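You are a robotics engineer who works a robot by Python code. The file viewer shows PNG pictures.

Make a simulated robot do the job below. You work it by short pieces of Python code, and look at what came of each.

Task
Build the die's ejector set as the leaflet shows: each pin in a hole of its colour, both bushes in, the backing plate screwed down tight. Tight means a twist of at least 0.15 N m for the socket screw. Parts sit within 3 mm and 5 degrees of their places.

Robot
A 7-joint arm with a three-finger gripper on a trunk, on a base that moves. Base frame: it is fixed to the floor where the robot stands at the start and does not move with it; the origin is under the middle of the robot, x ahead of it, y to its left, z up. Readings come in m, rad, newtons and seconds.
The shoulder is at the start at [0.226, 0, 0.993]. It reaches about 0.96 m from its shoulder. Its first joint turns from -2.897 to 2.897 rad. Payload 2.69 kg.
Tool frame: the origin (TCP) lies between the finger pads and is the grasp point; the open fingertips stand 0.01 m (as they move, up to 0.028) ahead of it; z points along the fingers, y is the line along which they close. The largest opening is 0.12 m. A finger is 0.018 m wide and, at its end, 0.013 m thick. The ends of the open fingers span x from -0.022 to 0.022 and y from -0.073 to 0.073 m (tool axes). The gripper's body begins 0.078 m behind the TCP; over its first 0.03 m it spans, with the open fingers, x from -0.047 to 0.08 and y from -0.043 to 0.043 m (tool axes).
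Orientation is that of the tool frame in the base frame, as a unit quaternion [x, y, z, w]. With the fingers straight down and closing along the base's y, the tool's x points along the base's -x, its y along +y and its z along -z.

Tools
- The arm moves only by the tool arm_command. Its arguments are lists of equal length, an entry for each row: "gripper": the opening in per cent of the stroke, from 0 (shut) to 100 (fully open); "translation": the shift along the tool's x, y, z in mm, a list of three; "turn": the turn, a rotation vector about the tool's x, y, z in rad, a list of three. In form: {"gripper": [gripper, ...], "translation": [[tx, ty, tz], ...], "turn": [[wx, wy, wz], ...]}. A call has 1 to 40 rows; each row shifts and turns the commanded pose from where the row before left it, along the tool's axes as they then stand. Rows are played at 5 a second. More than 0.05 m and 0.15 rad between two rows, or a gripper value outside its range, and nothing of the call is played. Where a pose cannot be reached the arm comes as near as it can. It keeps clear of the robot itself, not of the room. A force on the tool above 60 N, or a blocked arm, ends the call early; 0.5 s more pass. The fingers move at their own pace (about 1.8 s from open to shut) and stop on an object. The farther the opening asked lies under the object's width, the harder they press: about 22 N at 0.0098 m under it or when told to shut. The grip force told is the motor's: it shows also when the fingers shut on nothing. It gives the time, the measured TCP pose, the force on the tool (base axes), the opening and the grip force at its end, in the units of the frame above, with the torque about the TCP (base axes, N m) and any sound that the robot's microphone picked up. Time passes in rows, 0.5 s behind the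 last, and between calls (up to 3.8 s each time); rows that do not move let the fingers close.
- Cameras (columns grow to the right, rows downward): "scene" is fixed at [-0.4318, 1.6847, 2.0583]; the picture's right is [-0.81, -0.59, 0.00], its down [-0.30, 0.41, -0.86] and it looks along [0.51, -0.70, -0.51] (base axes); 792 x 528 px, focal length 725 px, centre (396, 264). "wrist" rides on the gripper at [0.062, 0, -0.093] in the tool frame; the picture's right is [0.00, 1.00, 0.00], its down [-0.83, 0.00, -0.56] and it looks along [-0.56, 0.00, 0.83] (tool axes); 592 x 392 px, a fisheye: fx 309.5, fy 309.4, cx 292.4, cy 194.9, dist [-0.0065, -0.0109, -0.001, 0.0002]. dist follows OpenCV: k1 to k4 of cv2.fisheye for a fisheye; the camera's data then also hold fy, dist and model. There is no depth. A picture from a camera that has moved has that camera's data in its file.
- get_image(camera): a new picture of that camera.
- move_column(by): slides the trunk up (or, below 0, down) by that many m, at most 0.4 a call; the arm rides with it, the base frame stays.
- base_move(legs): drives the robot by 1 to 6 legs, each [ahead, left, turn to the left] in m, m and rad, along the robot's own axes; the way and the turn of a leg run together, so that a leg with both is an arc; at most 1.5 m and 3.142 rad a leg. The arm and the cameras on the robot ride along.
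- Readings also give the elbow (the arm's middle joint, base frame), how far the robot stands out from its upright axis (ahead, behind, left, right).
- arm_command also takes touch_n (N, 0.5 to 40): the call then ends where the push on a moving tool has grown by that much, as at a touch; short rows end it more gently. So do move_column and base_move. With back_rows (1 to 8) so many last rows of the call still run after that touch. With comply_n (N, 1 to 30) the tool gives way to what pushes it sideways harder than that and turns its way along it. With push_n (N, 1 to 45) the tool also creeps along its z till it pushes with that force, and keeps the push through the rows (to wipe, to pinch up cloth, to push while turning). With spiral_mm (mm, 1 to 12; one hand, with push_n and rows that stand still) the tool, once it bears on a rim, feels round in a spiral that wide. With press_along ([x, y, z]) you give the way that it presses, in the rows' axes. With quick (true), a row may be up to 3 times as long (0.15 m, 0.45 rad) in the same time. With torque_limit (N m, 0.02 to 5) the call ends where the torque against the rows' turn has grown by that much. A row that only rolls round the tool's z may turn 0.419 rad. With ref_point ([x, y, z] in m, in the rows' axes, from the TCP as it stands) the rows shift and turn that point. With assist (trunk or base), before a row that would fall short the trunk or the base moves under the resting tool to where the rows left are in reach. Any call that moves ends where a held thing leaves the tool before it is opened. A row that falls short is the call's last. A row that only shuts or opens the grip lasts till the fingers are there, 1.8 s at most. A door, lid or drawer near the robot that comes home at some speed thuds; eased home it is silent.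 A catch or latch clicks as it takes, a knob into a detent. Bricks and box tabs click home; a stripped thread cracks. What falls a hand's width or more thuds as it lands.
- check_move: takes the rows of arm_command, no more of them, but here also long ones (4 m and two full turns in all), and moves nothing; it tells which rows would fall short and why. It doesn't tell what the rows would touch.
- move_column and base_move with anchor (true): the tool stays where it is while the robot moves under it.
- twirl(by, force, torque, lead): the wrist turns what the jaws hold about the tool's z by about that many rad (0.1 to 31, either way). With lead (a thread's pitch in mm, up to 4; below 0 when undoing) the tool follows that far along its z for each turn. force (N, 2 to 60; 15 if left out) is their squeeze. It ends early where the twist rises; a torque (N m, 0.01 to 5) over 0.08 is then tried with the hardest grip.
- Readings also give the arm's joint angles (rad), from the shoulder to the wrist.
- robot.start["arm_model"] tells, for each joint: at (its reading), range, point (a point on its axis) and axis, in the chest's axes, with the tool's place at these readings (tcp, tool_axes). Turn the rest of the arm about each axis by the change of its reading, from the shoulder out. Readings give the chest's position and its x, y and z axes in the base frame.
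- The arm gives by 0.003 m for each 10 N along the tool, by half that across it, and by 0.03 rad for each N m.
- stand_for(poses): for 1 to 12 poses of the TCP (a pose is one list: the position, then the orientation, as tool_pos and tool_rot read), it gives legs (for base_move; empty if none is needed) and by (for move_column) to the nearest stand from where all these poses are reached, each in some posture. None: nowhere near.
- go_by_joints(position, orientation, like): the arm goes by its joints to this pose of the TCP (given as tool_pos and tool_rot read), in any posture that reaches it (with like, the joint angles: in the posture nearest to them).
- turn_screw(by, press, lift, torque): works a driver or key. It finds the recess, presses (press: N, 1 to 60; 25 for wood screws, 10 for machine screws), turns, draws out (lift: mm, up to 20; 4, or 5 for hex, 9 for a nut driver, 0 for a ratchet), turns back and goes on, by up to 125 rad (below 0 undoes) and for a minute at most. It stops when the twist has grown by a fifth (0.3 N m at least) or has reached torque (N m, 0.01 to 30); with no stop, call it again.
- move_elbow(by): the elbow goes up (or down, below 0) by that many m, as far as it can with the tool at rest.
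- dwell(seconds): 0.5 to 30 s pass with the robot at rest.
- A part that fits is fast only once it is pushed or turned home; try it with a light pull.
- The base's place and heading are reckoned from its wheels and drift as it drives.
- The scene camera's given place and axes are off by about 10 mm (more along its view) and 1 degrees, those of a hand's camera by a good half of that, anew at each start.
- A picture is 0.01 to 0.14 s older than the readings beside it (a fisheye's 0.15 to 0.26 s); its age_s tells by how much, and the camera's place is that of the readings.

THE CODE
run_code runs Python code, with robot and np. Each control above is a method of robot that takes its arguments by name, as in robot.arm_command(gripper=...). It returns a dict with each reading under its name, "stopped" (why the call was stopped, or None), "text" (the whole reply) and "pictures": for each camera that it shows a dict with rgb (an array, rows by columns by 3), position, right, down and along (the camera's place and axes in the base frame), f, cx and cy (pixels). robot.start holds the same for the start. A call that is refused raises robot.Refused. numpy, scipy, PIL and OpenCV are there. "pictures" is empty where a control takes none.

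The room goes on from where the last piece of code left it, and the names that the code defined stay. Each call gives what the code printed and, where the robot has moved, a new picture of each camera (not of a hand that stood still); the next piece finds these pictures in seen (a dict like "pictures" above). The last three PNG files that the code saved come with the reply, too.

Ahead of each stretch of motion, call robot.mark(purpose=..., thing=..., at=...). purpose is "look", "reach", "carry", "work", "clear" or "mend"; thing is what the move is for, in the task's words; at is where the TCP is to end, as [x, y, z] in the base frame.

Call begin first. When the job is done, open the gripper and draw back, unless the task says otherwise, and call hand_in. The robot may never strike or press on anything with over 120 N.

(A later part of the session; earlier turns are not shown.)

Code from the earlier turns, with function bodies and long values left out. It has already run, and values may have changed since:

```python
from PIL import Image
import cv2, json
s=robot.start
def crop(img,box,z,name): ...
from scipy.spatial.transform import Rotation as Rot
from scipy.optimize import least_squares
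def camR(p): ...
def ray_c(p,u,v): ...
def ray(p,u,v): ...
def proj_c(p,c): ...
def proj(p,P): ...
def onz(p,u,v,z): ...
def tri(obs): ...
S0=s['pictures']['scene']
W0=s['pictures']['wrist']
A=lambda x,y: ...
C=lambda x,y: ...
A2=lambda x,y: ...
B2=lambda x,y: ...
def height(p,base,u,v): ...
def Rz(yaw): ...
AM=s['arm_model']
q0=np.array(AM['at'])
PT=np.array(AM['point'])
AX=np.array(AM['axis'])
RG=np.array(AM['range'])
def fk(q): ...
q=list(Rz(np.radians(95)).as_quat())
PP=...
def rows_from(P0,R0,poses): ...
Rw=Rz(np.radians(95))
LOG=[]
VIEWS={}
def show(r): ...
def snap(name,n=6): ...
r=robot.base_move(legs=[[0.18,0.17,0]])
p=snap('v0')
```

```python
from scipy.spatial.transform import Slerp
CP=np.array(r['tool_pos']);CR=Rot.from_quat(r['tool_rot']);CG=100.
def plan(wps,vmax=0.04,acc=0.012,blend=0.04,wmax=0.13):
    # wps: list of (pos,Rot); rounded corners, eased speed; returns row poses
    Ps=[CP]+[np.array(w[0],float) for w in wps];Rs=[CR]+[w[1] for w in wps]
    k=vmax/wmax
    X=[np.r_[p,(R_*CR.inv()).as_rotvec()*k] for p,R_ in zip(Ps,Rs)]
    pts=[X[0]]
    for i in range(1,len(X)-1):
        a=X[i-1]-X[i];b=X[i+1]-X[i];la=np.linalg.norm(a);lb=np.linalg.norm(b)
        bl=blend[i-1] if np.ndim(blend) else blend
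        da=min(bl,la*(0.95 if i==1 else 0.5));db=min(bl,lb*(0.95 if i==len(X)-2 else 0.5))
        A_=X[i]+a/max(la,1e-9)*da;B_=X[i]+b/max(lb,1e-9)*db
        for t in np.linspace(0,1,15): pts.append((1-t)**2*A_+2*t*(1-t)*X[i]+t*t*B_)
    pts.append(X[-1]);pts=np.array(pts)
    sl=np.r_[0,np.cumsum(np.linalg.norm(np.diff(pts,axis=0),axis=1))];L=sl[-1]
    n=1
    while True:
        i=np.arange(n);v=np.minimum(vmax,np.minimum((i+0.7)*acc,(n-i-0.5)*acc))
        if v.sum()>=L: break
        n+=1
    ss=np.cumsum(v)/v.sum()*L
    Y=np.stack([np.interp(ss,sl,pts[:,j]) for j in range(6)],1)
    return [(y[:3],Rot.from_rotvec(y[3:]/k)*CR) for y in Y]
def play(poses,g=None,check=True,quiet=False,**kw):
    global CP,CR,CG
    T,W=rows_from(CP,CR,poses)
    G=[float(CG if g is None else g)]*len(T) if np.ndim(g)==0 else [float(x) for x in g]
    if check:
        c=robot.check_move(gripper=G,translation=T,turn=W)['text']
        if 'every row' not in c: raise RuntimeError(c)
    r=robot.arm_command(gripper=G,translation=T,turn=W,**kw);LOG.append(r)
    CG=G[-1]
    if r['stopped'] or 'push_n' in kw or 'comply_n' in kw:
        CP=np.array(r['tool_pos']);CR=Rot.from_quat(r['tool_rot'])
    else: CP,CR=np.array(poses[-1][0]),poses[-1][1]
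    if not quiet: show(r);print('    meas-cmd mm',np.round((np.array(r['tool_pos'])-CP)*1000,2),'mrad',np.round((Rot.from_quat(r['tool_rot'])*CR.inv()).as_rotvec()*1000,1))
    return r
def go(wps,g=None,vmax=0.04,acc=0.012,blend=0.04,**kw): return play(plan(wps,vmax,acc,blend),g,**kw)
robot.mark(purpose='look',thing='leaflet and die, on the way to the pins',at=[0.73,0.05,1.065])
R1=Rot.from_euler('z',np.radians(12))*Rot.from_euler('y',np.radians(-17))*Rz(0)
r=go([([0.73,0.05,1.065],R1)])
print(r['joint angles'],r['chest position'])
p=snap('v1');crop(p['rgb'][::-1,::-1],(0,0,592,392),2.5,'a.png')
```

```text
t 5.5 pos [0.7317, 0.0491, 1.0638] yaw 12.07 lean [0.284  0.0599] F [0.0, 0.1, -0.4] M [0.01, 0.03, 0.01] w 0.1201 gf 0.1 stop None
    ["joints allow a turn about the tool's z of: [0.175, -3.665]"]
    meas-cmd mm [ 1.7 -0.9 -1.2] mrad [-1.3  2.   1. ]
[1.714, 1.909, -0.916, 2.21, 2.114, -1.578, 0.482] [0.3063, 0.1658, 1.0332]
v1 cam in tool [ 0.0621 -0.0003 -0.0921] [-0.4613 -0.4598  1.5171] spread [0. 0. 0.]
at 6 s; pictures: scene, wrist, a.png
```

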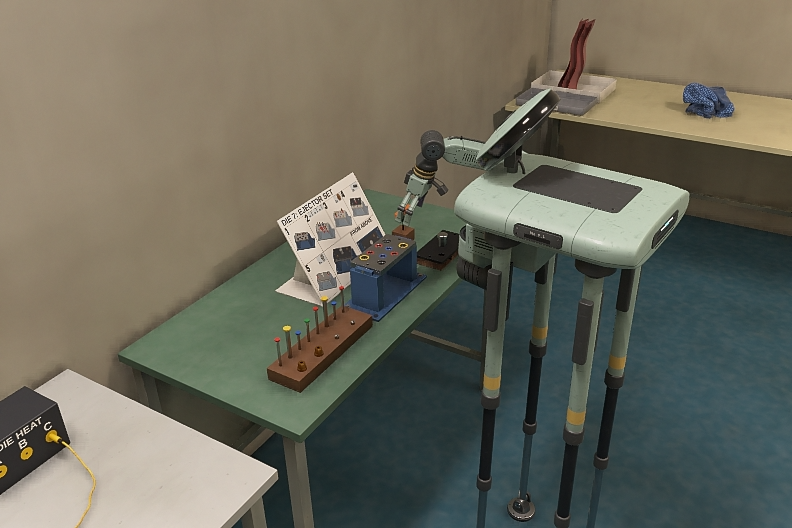

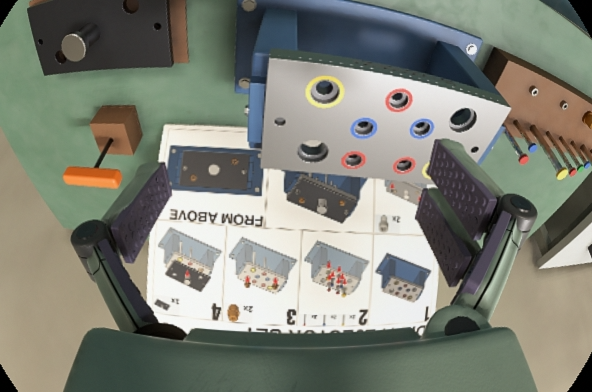

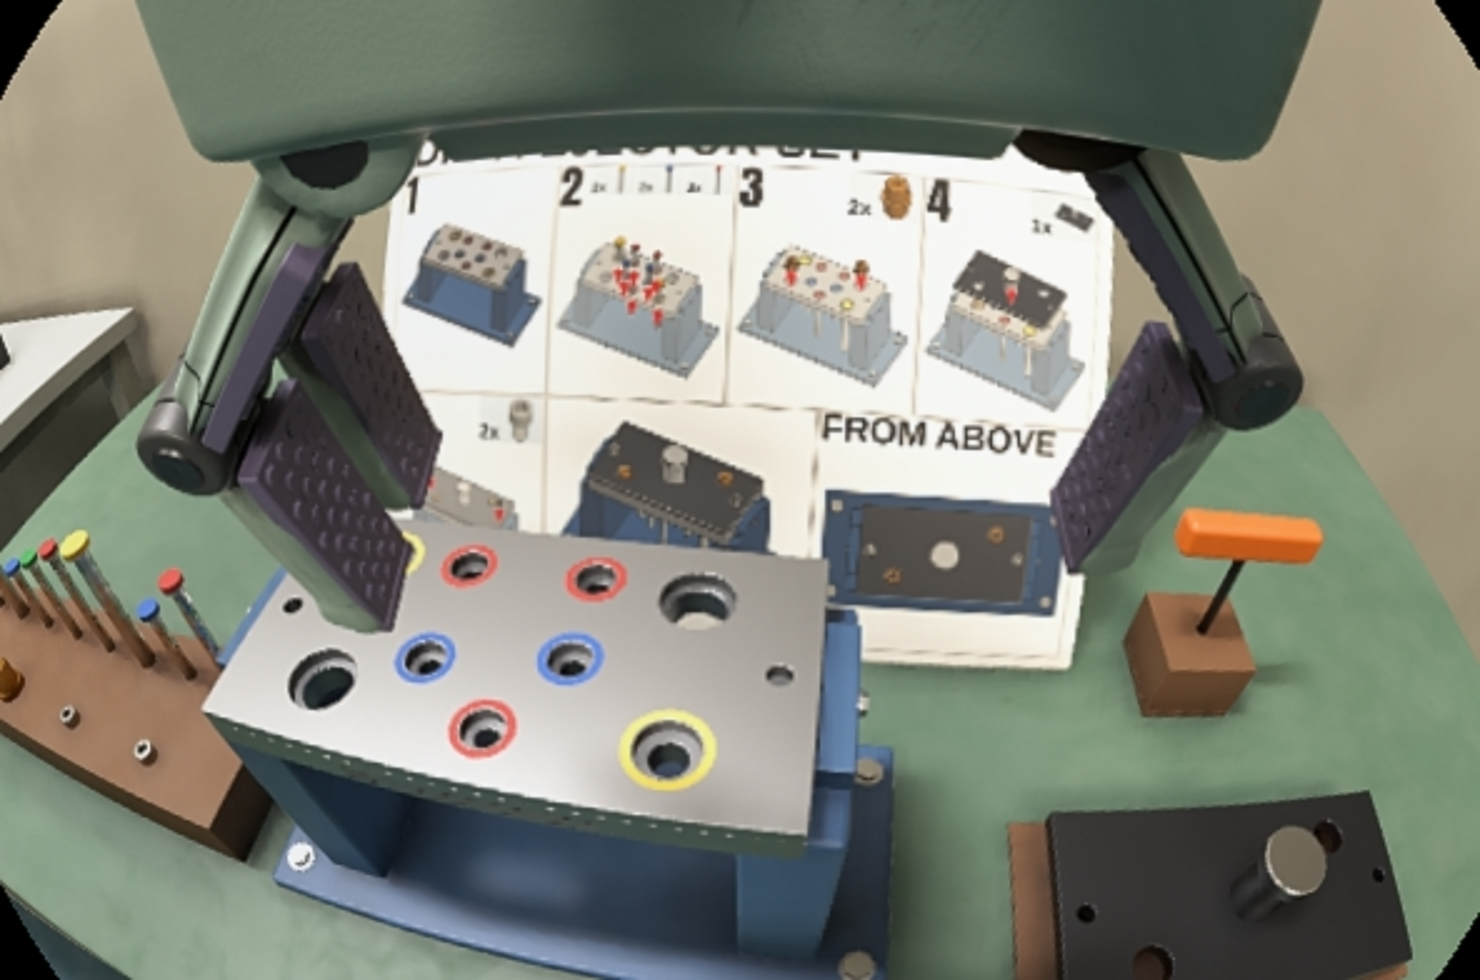

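```python
crop(VIEWS['v1']['rgb'][::-1,::-1],(150,55,450,180),5,'c.png')
robot.mark(purpose='reach',thing='red pin',at=[0.741,0.337,0.94])
r=go([([0.75,0.14,1.035],Rz(np.radians(65)))])
p=snap('v2');crop(p['rgb'],(0,0,592,392),2.5,'a.png')
r=go([([0.735,0.29,1.0],Rz(np.radians(95)))])
p=snap('v3');crop(p['rgb'],(0,0,592,392),2.5,'b.png')
print(r['joint angles'],r['chest position'])
```

```text
t 8.0 pos [0.7515, 0.1393, 1.0348] yaw 65.09 lean [-0.0044 -0.0005] F [0.1, 0.2, -0.4] M [-0.01, 0.02, 0.01] w 0.1201 gf 0.0 stop None
    ["joints allow a turn about the tool's z of: [0.349, -2.967]"]
    meas-cmd mm [ 1.5 -0.7 -0.2] mrad [-0.5  4.4  1.6]
v2 cam in tool [ 0.0613  0.001  -0.0925] [-0.4604 -0.462   1.5156] spread [0. 0. 0.]
t 10.3 pos [0.7366, 0.2901, 0.9989] yaw 94.94 lean [ 0.0001 -0.0028] F [-1.0, 0.1, -0.5] M [-0.02, 0.03, -0.01] w 0.1201 gf 0.1 stop None
    ["joints allow a turn about the tool's z of: [3.316, -2.793]"]
    meas-cmd mm [ 1.6  0.1 -1.1] mrad [-2.8 -0.1 -1. ]
v3 cam in tool [ 0.0624 -0.0003 -0.0926] [-0.4632 -0.4613  1.5159] spread [0. 0. 0.]
[0.845, 1.958, -1.175, 2.147, 2.11, -1.667, -0.248] [0.306, 0.166, 1.0341]
at 10 s; pictures: scene, wrist, c.png, a.png, b.png
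```

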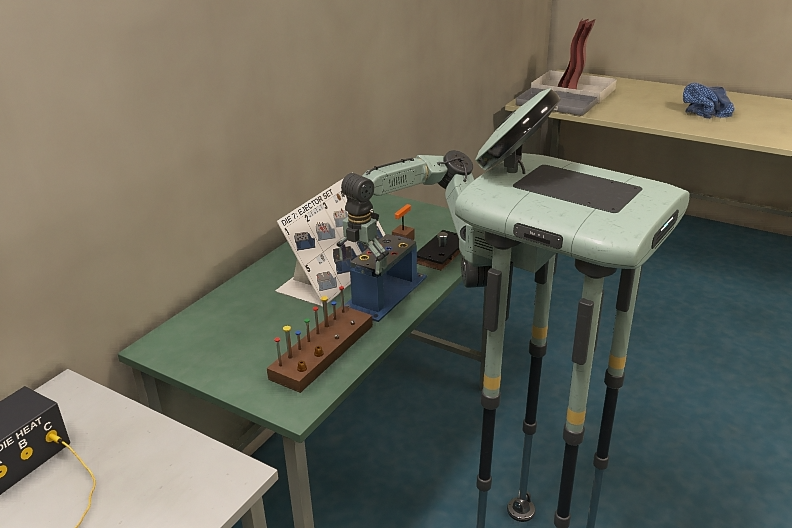

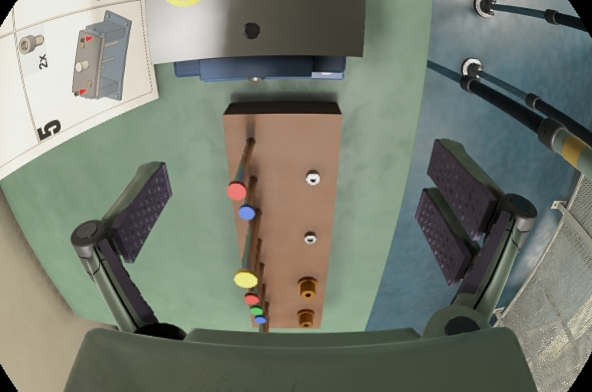

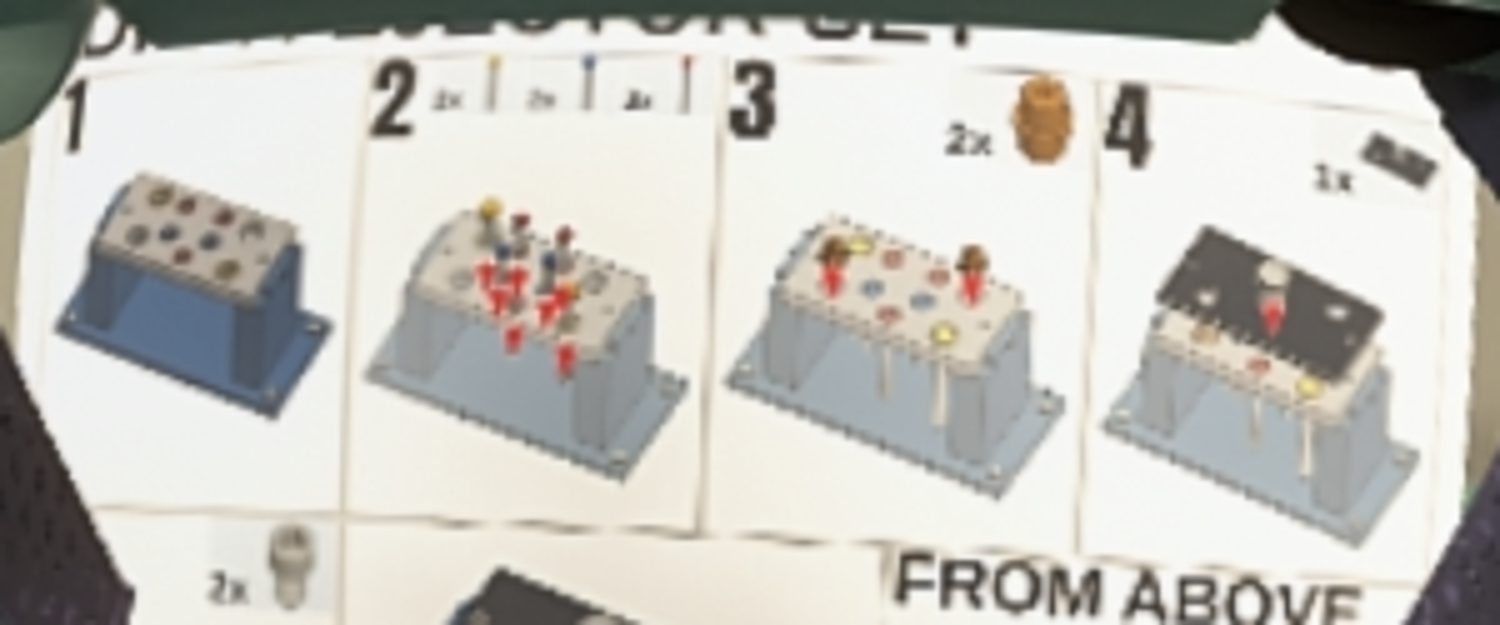

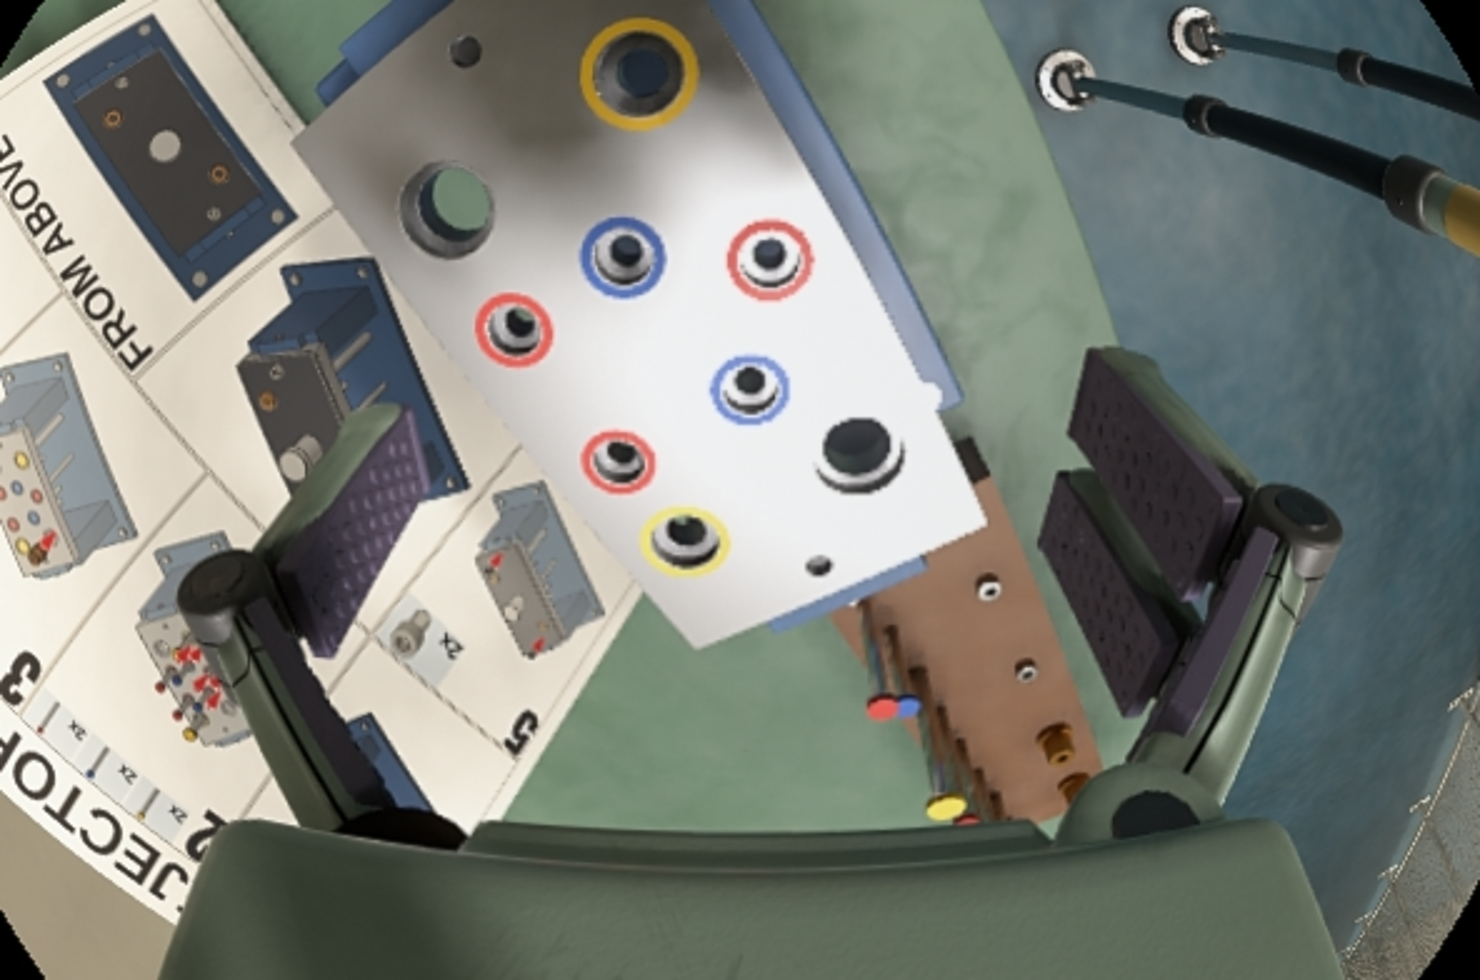

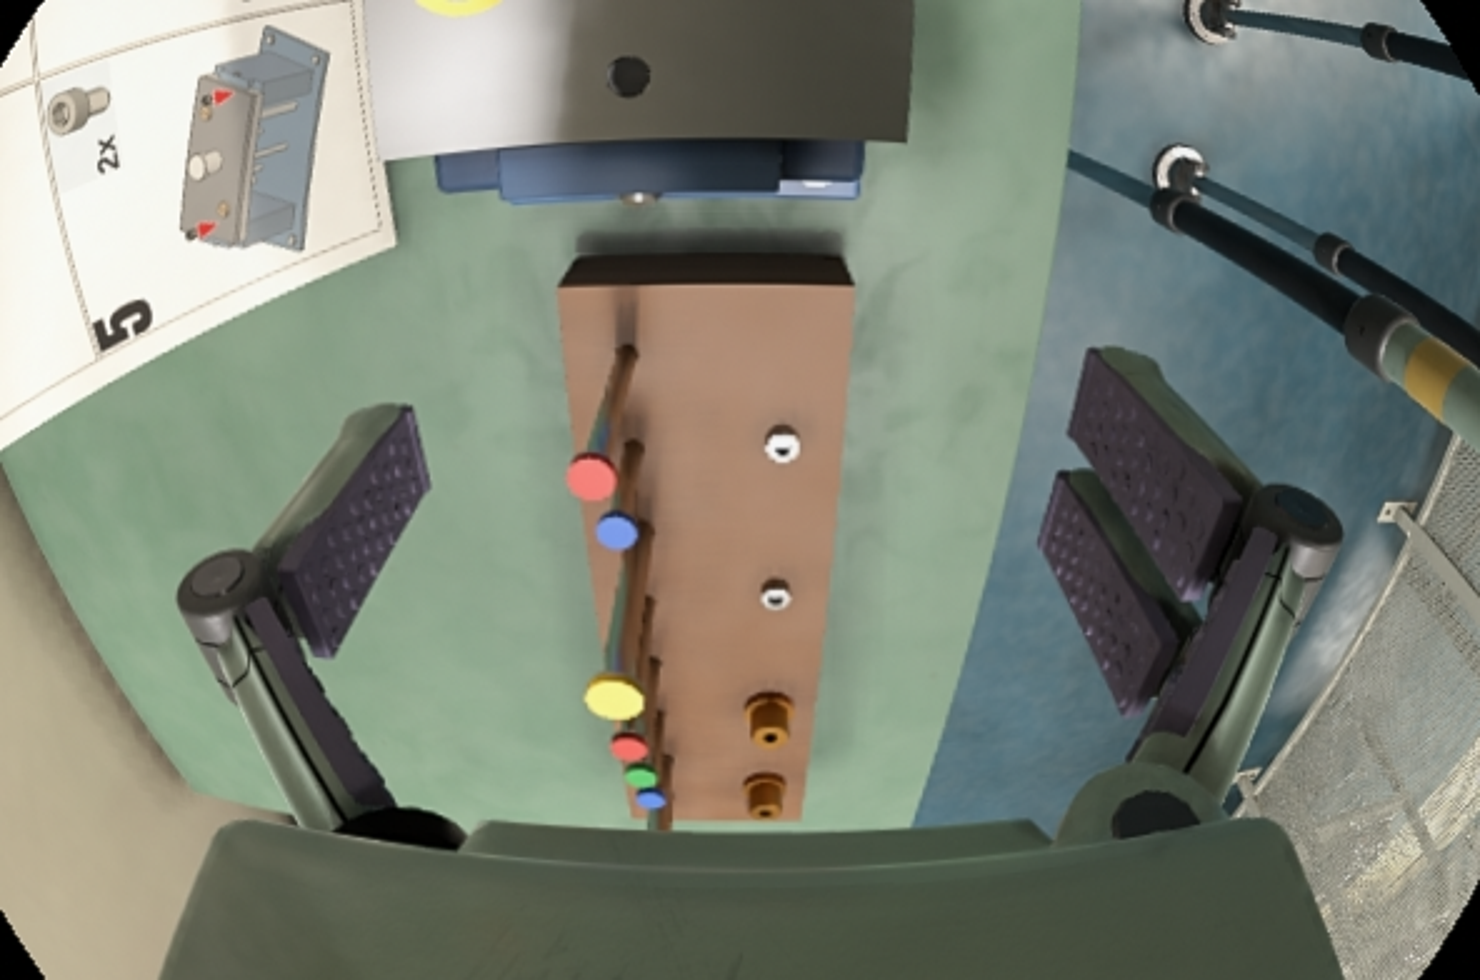

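```python
N=lambda x,y:(x/2.5-.5,y/2.5-.5)
F=lambda x,y:(592-x/2.5-.5,392-y/2.5-.5)
OBS={}
def add(v,f,d,sig=0.7):
    for k,xy in d.items(): OBS[(v,k)]=(np.array(f(*xy)),sig)
add('v0',N,dict(knob=(716,483),pH2=(842,371),pH1=(604,491),pT2=(906,421),pT1=(536,448),pc_n2=(934,317),pc_f2=(926,510),pc_n1=(490,351),pc_f1=(536,536),R1=(1423,531),B1=(1374,590),B2=(1440,564),R2=(1346,646),R3=(1408,629),Y2=(1443,617),keyb=(743,686)))
add('v1',F,dict(knob=(1296,859),pT2=(1086,913),pT1=(1378,874),pc_f2=(1053,813),pc_f1=(1369,792),R1=(482,728),B1=(570,658),B2=(425,657),R2=(596,579),R3=(469,565),Y1=(668,749),H1=(698,600),H2=(322,678),T1=(780,674),T2=(292,605),dc_n1=(808,833),dc_f1=(828,561),dc_n2=(204,709),p0=(170,579),p1=(148,608),p2=(75,543),p3=(47,548),p4=(27,557),s0=(142,750),s1=(68,715),keyb=(1203,629)))
add('v2',N,dict(R1=(770,259),B1=(623,257),B2=(750,389),R2=(514,330),R3=(618,462),Y1=(640,73),Y2=(686,541),H1=(447,209),H2=(860,455),T1=(465,51),T2=(819,565),dc_f1=(291,143),dc_n2=(987,523),dc_f2=(698,649),p0=(883,709),p2=(946,808),s0=(989,590),s1=(1026,672),b0=(1061,757)))
add('v3',N,dict(T2=(629,76),dc_n2=(907,141),dc_f2=(385,160),p0=(592,480),p1=(617,533),p2=(614,699),p3=(629,748),p4=(641,777),s0=(782,448),s1=(775,598),b0=(770,737)))
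VIEWS['v0']['tp']
X0=np.array([0.0618,0,-0.0925]);XR0=Rot.from_rotvec([-0.4614,-0.4614,1.5158])
def toolpose(p):
    # tool pose as the picture's own camera data give it, averaged with the reading
    Rc=Rot.from_matrix(camR(p));Rt=Rc*XR0.inv();t=p['position']-Rt.apply(X0)
    return t,Rt
for k,p in VIEWS.items():
    t,Rt=toolpose(p);print(k,(t-p['tp'])*1000,(Rt*Rot.from_quat(p['tr']).inv()).as_rotvec()*1000)
PTS={};HE=np.zeros(6);DV={}
def cam(v,he=None,dv=None):
    p=VIEWS[v] if isinstance(v,str) else v
    he=HE if he is None else he
    dv=(DV.get(v,np.zeros(6)) if isinstance(v,str) else np.zeros(6)) if dv is None else dv
    if '_t' not in p:
        t,Rt=toolpose(p);p['_t']=(t+p['tp'])/2;p['_R']=Rot.concatenate([Rt,Rot.from_quat(p['tr'])]).mean()
    t=p['_t']+dv[:3];Rt=Rot.from_rotvec(dv[3:])*p['_R']
    M=(Rt*Rot.from_rotvec(he[3:6])*XR0).as_matrix()
    o=dict(p);o['position']=t+Rt.apply(X0+he[:3]);o['right'],o['down'],o['along']=M.T;o['T']=t;o['R']=Rt
    return o
def BA(sp=0.0004,sr=0.0015,verbose=True,extra=None):
    global HE,COV
    from collections import Counter
    cnt=Counter(k for v,k in OBS);names=[k for k in cnt if cnt[k]>1];vs=sorted({v for v,k in OBS})
    for k in names:
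        if k not in PTS: PTS[k]=tri([(cam(v),*OBS[(v,kk)][0]) for v,kk in OBS if kk==k])[0]
    idx={v:[i for i,k in enumerate(names) if (v,k) in OBS] for v in vs}
    uv={v:np.array([OBS[(v,names[i])][0] for i in idx[v]]) for v in vs};sg={v:np.array([OBS[(v,names[i])][1] for i in idx[v]]) for v in vs}
    vs=[v for v in vs if idx[v]]
    die=[i for i,k in enumerate(names) if k[0] in 'RBYHT' or k.startswith('dc_')]
    def f(x):
        he=x[:6];dv=x[6:6+6*len(vs)].reshape(-1,6);P=x[6+6*len(vs):].reshape(-1,3)
        res=[((proj(cam(v,he,dv[j]),P[idx[v]])-uv[v])/sg[v][:,None]).ravel() for j,v in enumerate(vs)]
        res+=[he[:3]/0.005,he[3:]/0.01,(dv[:,:3]/sp).ravel(),(dv[:,3:]/sr).ravel(),(P[die,2]-P[die,2].mean())/0.0001]
        if extra: res.append(extra(he))
        return np.concatenate(res)
    x=np.r_[HE,np.concatenate([DV.get(v,np.zeros(6)) for v in vs]),np.concatenate([PTS[k] for k in names])]
    r=least_squares(f,x,x_scale=0.001,loss='soft_l1',f_scale=2.0);x=r.x
    HE=x[:6];COV=np.linalg.inv(r.jac.T@r.jac)
    for j,v in enumerate(vs): DV[v]=x[6+6*j:12+6*j]
    for i,k in enumerate(names): PTS[k]=x[6+6*len(vs)+3*i:][:3]
    print('HE',HE*1000,'sd',np.sqrt(np.diag(COV))[:6]*1000,'cost',r.cost)
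    if verbose:
        for v in vs:
            e=proj(cam(v),np.array([PTS[names[i]] for i in idx[v]]))-uv[v];en=np.linalg.norm(e,axis=1)
            print(v,np.round(DV[v]*1000,2),'rms %.2f'%np.sqrt((e**2).mean()),[(names[idx[v][i]],round(en[i],1)) for i in np.argsort(-en)[:3]])
        for k in names: print(k,PTS[k],end='; ')
BA()
```

```text
v0 [ 1.6887 -0.6326 -0.3074] [-0.2057  0.1194  1.0174]
v1 [-0.1903 -0.2462 -0.579 ] [ 1.1212  1.4323 -0.3814]
v2 [-0.601   0.8507 -0.0529] [-0.6073 -0.8577 -0.0579]
v3 [ 0.2586 -0.5011  0.193 ] [0.981  1.3102 0.087 ]
HE [11.7487 -3.0509 -9.5869  3.4803 -9.3728  5.1383] sd [1.5069 1.8441 4.4999 2.3832 3.4085 5.7687] cost 15.210274791949804
v0 [ 0.05 -0.03 -0.03 -0.36 -0.15  0.1 ] rms 0.21 [('B2', np.float64(0.4)), ('pc_f1', np.float64(0.4)), ('Y2', np.float64(0.4))]
v1 [-0.2   0.07  0.15 -0.05  0.27  1.09] rms 0.27 [('dc_n2', np.float64(1.2)), ('dc_f1', np.float64(0.8)), ('pc_f1', np.float64(0.4))]
v2 [ 0.15  0.06 -0.16  0.16 -0.32 -3.53] rms 0.25 [('p2', np.float64(0.8)), ('dc_f2', np.float64(0.7)), ('s1', np.float64(0.6))]
v3 [-0.01 -0.1   0.05  0.03  0.23  1.19] rms 0.18 [('dc_n2', np.float64(0.4)), ('dc_f2', np.float64(0.3)), ('p2', np.float64(0.3))]
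knob [ 0.7763 -0.1952  0.8565]; pT2 [ 0.7674 -0.1027  0.8148]; pT1 [ 0.785  -0.2884  0.8128]; pc_f2 [ 0.8188 -0.0856  0.8176]; pc_f1 [ 0.8403 -0.2961  0.8133]; R1 [0.7398 0.1293 0.9463]; B1 [0.7735 0.1125 0.9463]; B2 [0.7602 0.1612 0.9463]; R2 [0.8101 0.1167 0.9463]; R3 [0.8049 0.1664 0.9463]; Y2 [0.8002 0.2008 0.9463]; keyb [ 0.9355 -0.1813  0.8364]; Y1 [0.7479 0.0721 0.9463]; H1 [0.8083 0.0786 0.9463]; H2 [0.7399 0.1942 0.9463]; T1 [0.7828 0.0453 0.9463]; T2 [0.7659 0.2279 0.9463]; dc_f1 [0.8378 0.0378 0.9463]; dc_n2 [0.7105 0.2354 0.9463]; p0 [0.7763 0.3408 0.9194]; p1 [0.7731 0.3833 0.8885]; p2 [0.7694 0.4243 0.9292]; p3 [0.7659 0.4681 0.9179]; p4 [0.7622 0.5104 0.9031]; s0 [0.7135 0.3738 0.8384]; s1 [0.7064 0.455  0.8367]; dc_f2 [0.818  0.2453 0.9463]; b0 [0.6979 0.5475 0.8466];
at 10 s; pictures: none, as the robot has not moved
```

```python
def tproj(Pt,he=None):
    he=HE if he is None else he
    M=(Rot.from_rotvec(he[3:6])*XR0).as_matrix()
    return proj_c(W0,(np.atleast_2d(Pt)-(X0+he[:3]))@M)
def tray(u,v,he=None):
    he=HE if he is None else he
    return X0+he[:3],(Rot.from_rotvec(he[3:6])*XR0).apply(ray_c(W0,u,v))
FP=np.array([[.009,-.06,.01],[-.009,-.06,.01],[.022,.06,.01],[.004,.06,.01],[-.004,.06,.01],[-.022,.06,.01]])
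FO=np.array([N(*a) for a in [(412,407),(430,487),(1088,352),(1069,433),(1057,475),(1038,543)]])
print(np.c_[FO,tproj(FP),tproj(FP,np.zeros(6))])
for he in (HE,np.zeros(6)):
  for P,o in zip(FP,FO):
    a,d=tray(*o,he);print(a+d*(P[1]-a[1])/d[1])
def rect(p,c,half,res=0.0002,yaw=0):
    hx,hy=(half,half) if np.ndim(half)==0 else half
    a=np.arange(-hx,hx+1e-9,res);b=np.arange(-hy,hy+1e-9,res)
    # picture: up = +x, left = +y
    AA,BB=np.meshgrid(a[::-1],b[::-1],indexing='ij')
    P=np.stack([c[0]+AA*np.cos(yaw)-BB*np.sin(yaw),c[1]+AA*np.sin(yaw)+BB*np.cos(yaw),c[2]+0*AA],-1)
    uv=proj(p,P.reshape(-1,3)).reshape(*AA.shape,2).astype(np.float32)
    return cv2.remap(p['rgb'],uv[...,0],uv[...,1],cv2.INTER_CUBIC)
c=(PTS['T1']+PTS['T2'])/2
Image.fromarray(np.vstack([rect(cam(v),c,(0.065,0.12),yaw=np.radians(5.3)) for v in ('v1','v2')])).save('a.png')
a=VIEWS['v3']['rgb'];Image.fromarray(np.hstack([cv2.resize(a[130:290,100:190],None,fx=7,fy=7,interpolation=cv2.INTER_CUBIC),cv2.resize(a[130:290,405:510],None,fx=7,fy=7,interpolation=cv2.INTER_CUBIC)])).save('b.png')
```

```text
[[164.3    162.3    165.4752 172.3645 143.6277 161.7706]
 [171.5    194.3    173.6178 205.1284 153.2363 198.5351]
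 [434.7    140.3    440.3532 147.4037 447.5592 133.85  ]
 [427.1    172.7    431.538  182.7395 437.8112 173.9302]
 [422.3    189.5    427.5867 197.1206 433.3674 190.2213]
 [414.7    216.7    418.852  226.5146 423.4656 223.3605]]
[ 0.0135 -0.06    0.0111]
[-0.0033 -0.06    0.0107]
[0.0223 0.06   0.0167]
[0.0053 0.06   0.0168]
[-0.0046  0.06    0.0174]
[-0.0216  0.06    0.0175]
[-0.0014 -0.06    0.029 ]
[-0.0194 -0.06    0.029 ]
[0.0149 0.06   0.0196]
[-0.001   0.06    0.0197]
[-0.0102  0.06    0.0202]
[-0.0261  0.06    0.0203]
at 10 s; pictures: a.png, b.png
```

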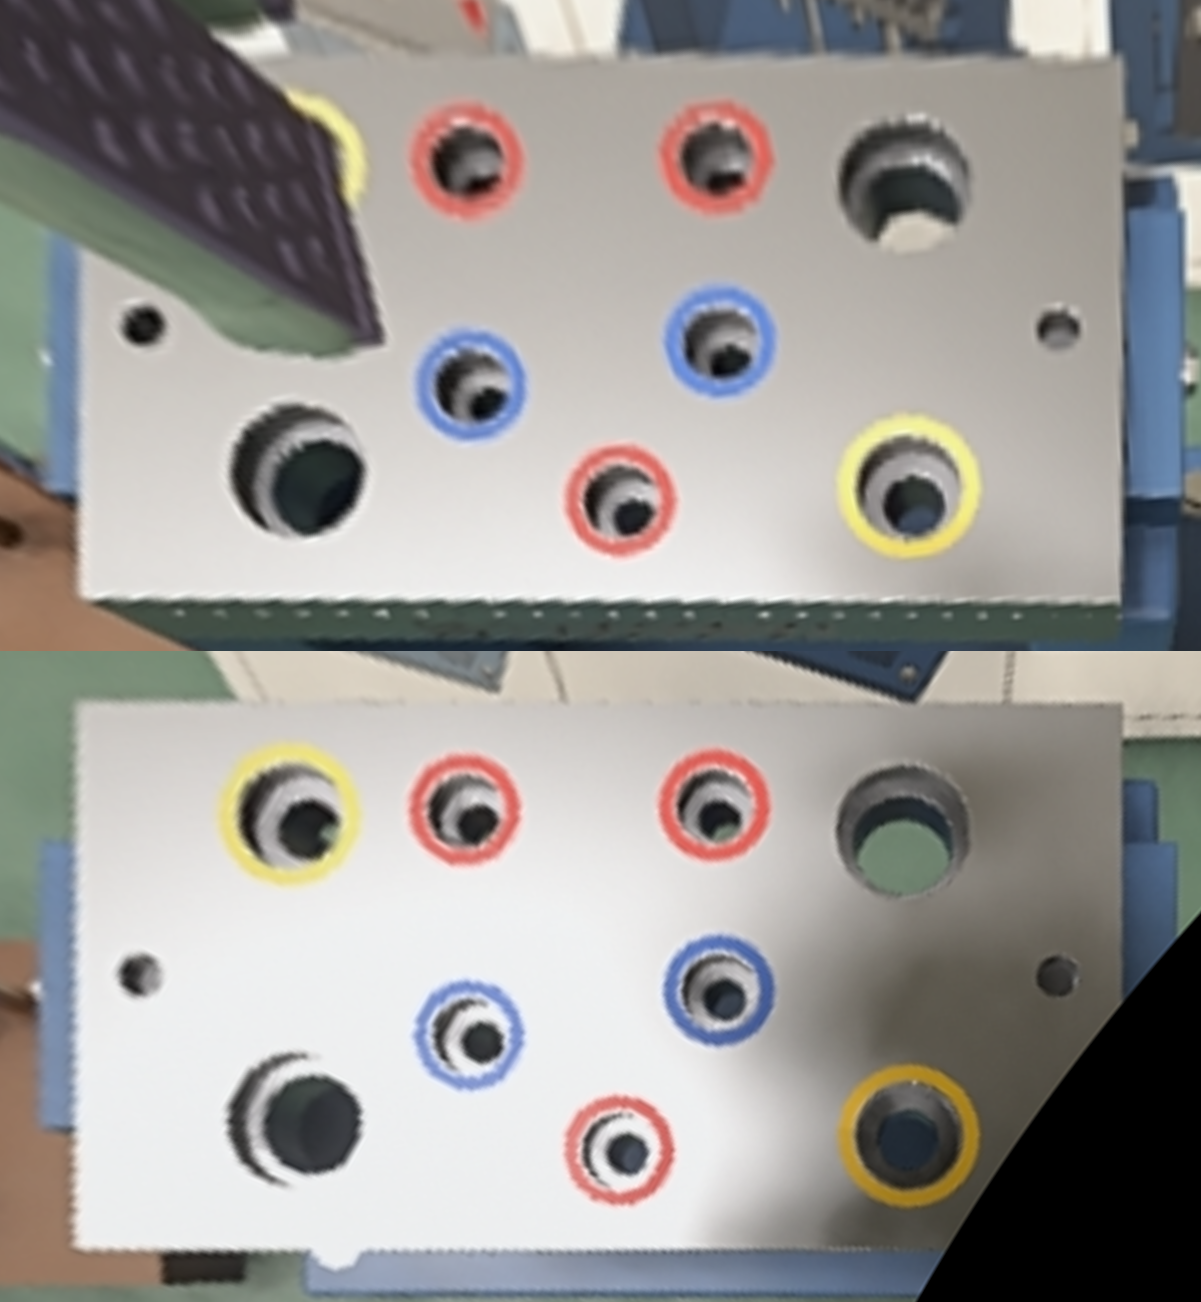

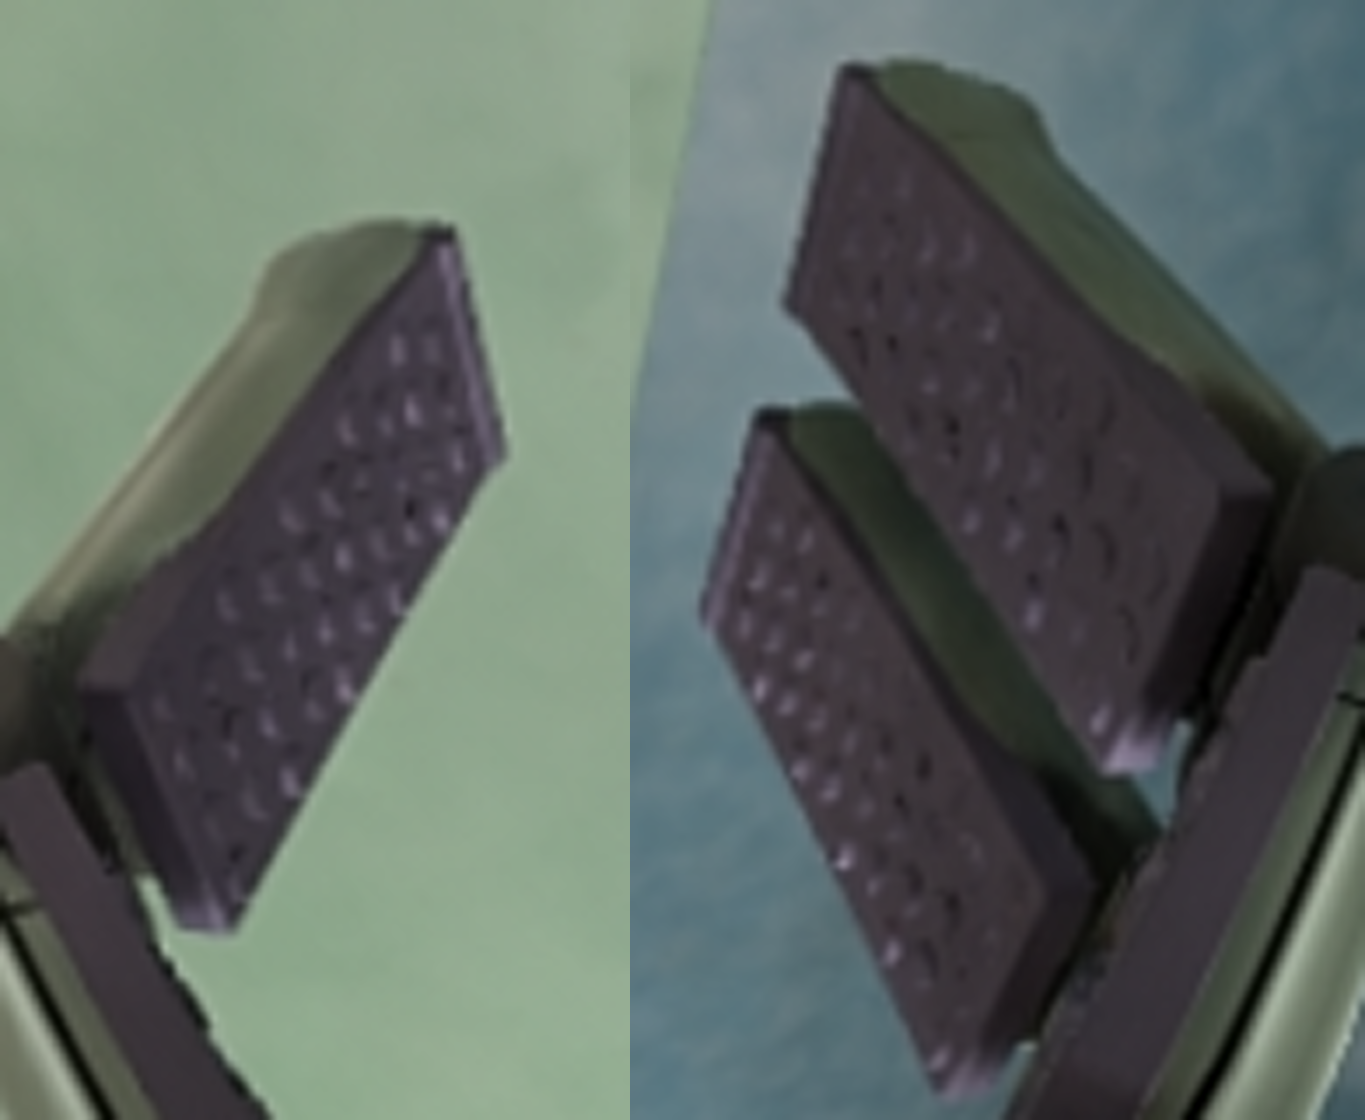

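```python
from scipy.ndimage import map_coordinates, gaussian_filter1d
Lf=lambda x,y:(100+x/7-.5,130+y/7-.5);Rf=lambda x,y:(405+(x-630)/7-.5,130+y/7-.5)
FO=np.array([Lf(455,230),Lf(508,458),Lf(125,692),Lf(232,932),Rf(841,66),Rf(783,303),Rf(1222,485),Rf(1108,772),Rf(756,411),Rf(700,618),Rf(1045,885),Rf(937,1092)])
def fmodel(n):
    w,c,zt,zb=n;o=[]
    for cx,y in ((0,-.06),(c,.06),(-c,.06)):
        o+=[[cx+w,y,zt],[cx-w,y,zt],[cx+w,y,zb],[cx-w,y,zb]]
    return np.array(o)
NU=np.array([0.0087,0.013,0.01,-0.03])
def fres(he,n): return np.r_[((tproj(fmodel(n),he)-FO)/0.6).ravel(),(n[2]-0.0098)/0.0005]
def extra(he):
    global NUo
    n=NU.copy()
    for it in range(2):
        r0=fres(he,n);J=np.stack([(fres(he,n+1e-5*e)-r0)/1e-5 for e in np.eye(4)],1);n=n-np.linalg.lstsq(J,r0,rcond=None)[0]
    NUo=n;return fres(he,n)
def sample(p,P):
    uv=proj(p,P.reshape(-1,3))
    if '_f' not in p: p['_f']=p['rgb'].astype(np.float32)
    sh=P.shape[:-1];u=uv[:,0].reshape(sh[0],-1).astype(np.float32);v=uv[:,1].reshape(sh[0],-1).astype(np.float32)
    return cv2.remap(p['_f'],u,v,cv2.INTER_CUBIC).reshape(*sh,3)
def circfit(p,c,r,dr=0.0012,arc=None,fixr=False,it=3,wch=None):
    c=np.array(c,float);th=np.linspace(0,2*np.pi,72,endpoint=False)
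    if arc is not None:
        d=c[:2]-p['position'][:2];a0=np.arctan2(d[1],d[0]);th=a0+np.radians(np.linspace(arc[0],arc[1],60))
    for k in range(it):
        rr=r+np.linspace(-dr,dr,41)
        P=np.stack([c[0]+np.outer(np.cos(th),rr),c[1]+np.outer(np.sin(th),rr),c[2]+np.zeros((len(th),41))],-1)
        I=sample(p,P)
        g=np.linalg.norm(gaussian_filter1d(I,2,axis=1,order=1,mode='nearest'),axis=2) if wch is None else gaussian_filter1d(I@np.array(wch,float),2,axis=1,order=1,mode='nearest')
        j=g.argmax(1);E=P[np.arange(len(th)),j,:2]
        f=lambda x:(np.linalg.norm(E-x[:2],axis=1)-(r if fixr else x[2]))/0.0002
        o=least_squares(f,np.r_[c[:2],r],loss='cauchy',x_scale=0.001);c[:2]=o.x[:2];r=r if fixr else o.x[2]
    return c,r,np.median(np.abs(o.fun))*0.2
BA(extra=extra,verbose=False);NU=NUo.copy();print(NU,np.round(extra(HE)*0.6,1))
RAD=dict(R1=.0111,R2=.0111,R3=.0111,B1=.0111,B2=.0111,Y1=.0141,Y2=.0141,H1=.0133,H2=.0133,T1=.0043,T2=.0043)
def refit(v,ks,sig=0.25,init='obs',**kw):
    p=cam(v)
    for k in ks:
        c0=onz(p,*OBS[(v,k)][0],PTS[k][2]) if (v,k) in OBS and init=='obs' else PTS[k]
        c,r_,e=circfit(p,c0,RAD[k],**kw);print(v,k,np.round((c-PTS[k])[:2]*1000,2),'r %.2f e %.2f'%(r_*1000,e))
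        OBS[(v,k)]=(proj(p,c),sig)
refit('v1',['R1','R2','R3','B1','B2','Y1']);refit('v2',['R1','R2','R3','B1','B2','Y1','Y2']);refit('v0',['R1','R2','R3','B1','B2','Y2'],0.3,dr=0.002)
refit('v1',['T1','T2','H1','H2'],0.4);refit('v2',['T1','T2','H1'],0.4);refit('v3',['T2'],0.4)
BA(extra=extra)
Image.fromarray(np.vstack([np.hstack([rect(cam(v),PTS[k],0.015,0.0001) for k in ('p0','p1','p2','s0','s1')]) for v in ('v1','v2','v3')])).save('a.png')
```

```text
HE [  6.8177  -2.369  -14.2909   0.413    3.4414  -2.3009] sd [0.2918 0.352  0.6115 1.9996 2.6758 1.7134] cost 50.628902179047216
[ 0.0085  0.0127  0.0097 -0.037 ] [-0.9 -0.3 -1.3 -1.2  1.2 -0.4  1.   1.3  0.5 -0.2  1.  -0.2 -1.3  0.2 -1.7 -0.2  0.9 -0.4  1.  -1.3 -0.5  0.9 -0.2  1.8 -0.1]
v1 R1 [ 0.02 -0.11] r 10.97 e 0.08
v1 R2 [-0.43 -0.47] r 11.03 e 0.16
v1 R3 [-0.41 -0.41] r 10.98 e 0.15
v1 B1 [-0.29 -0.26] r 10.94 e 0.15
v1 B2 [-0.32 -0.24] r 10.84 e 0.13
v1 Y1 [0.15 0.05] r 14.24 e 0.19
v2 R1 [0.1 0.5] r 10.92 e 0.11
v2 R2 [0.36 0.52] r 11.03 e 0.11
v2 R3 [0.08 0.52] r 10.90 e 0.13
v2 B1 [0.17 0.37] r 11.04 e 0.11
v2 B2 [-0.04  0.56] r 10.81 e 0.15
v2 Y1 [0.25 0.23] r 14.22 e 0.09
v2 Y2 [0.46 0.61] r 13.97 e 0.18
v0 R1 [1.35 1.69] r 10.98 e 0.38
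v0 R2 [-0.39 -0.69] r 7.81 e 0.61
v0 R3 [-0.26 -0.11] r 9.62 e 0.66
v0 B1 [ 1.27 -1.32] r 9.53 e 0.32
v0 B2 [1.43 1.53] r 10.98 e 0.70
v0 Y2 [ 0.22 -1.52] r 12.38 e 0.50
v1 T1 [-1.04 -0.04] r 4.12 e 0.15
v1 T2 [-0.07 -0.36] r 3.93 e 0.16
v1 H1 [-0.67 -0.19] r 13.09 e 0.20
v1 H2 [0.05 0.09] r 13.33 e 0.22
v2 T1 [0.05 0.41] r 4.12 e 0.09
v2 T2 [0.23 0.12] r 4.16 e 0.18
v2 H1 [0.48 0.5 ] r 13.43 e 0.18
v3 T2 [-0.02  0.2 ] r 4.25 e 0.12
HE [  7.2093  -2.7958 -13.7916  -1.5697  -1.1025  -4.5058] sd [0.2774 0.3235 0.5962 1.8137 2.3408 1.6493] cost 65.85496328963636
v0 [-0.05 -0.09 -0.05 -1.84 -1.46  1.85] rms 0.35 [('B1', np.float64(1.0)), ('pT2', np.float64(0.6)), ('pT1', np.float64(0.6))]
v1 [-0.49  1.13 -0.04 -0.75  0.63  0.42] rms 0.35 [('dc_n2', np.float64(1.2)), ('p4', np.float64(0.9)), ('s0', np.float64(0.8))]
v2 [ 0.32 -0.37 -0.06  1.22 -0.23 -4.6 ] rms 0.26 [('s1', np.float64(0.7)), ('s0', np.float64(0.6)), ('H2', np.float64(0.6))]
v3 [ 0.16 -0.23  0.16  0.57  0.38  1.92] rms 0.26 [('dc_n2', np.float64(0.7)), ('s0', np.float64(0.5)), ('p4', np.float64(0.5))]
knob [ 0.7784 -0.1918  0.8603]; pT2 [ 0.7683 -0.0995  0.8187]; pT1 [ 0.7872 -0.2841  0.8174]; pc_f2 [ 0.8195 -0.0818  0.8211]; pc_f1 [ 0.8424 -0.2913  0.8174]; R1 [0.74   0.1328 0.9499]; B1 [0.7737 0.116  0.9499]; B2 [0.7598 0.1648 0.9499]; R2 [0.8101 0.1205 0.9499]; R3 [0.8042 0.1701 0.9499]; Y2 [0.7997 0.2045 0.9499]; keyb [ 0.937 -0.176  0.839]; Y1 [0.7486 0.0754 0.9499]; H1 [0.8087 0.0825 0.9499]; H2 [0.7392 0.1976 0.9499]; T1 [0.7832 0.049  0.9499]; T2 [0.7649 0.2313 0.9499]; dc_f1 [0.8383 0.0417 0.9499]; dc_n2 [0.7093 0.2382 0.9499]; p0 [0.7738 0.3435 0.9231]; p1 [0.7697 0.3846 0.8934]; p2 [0.7658 0.4252 0.9336]; p3 [0.7616 0.4671 0.9233]; p4 [0.7575 0.5081 0.9088]; s0 [0.7103 0.3747 0.8434]; s1 [0.7026 0.4545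 0.8422]; dc_f2 [0.8166 0.249  0.9499]; b0 [0.6937 0.5441 0.8525];
at 10 s; pictures: a.png
```

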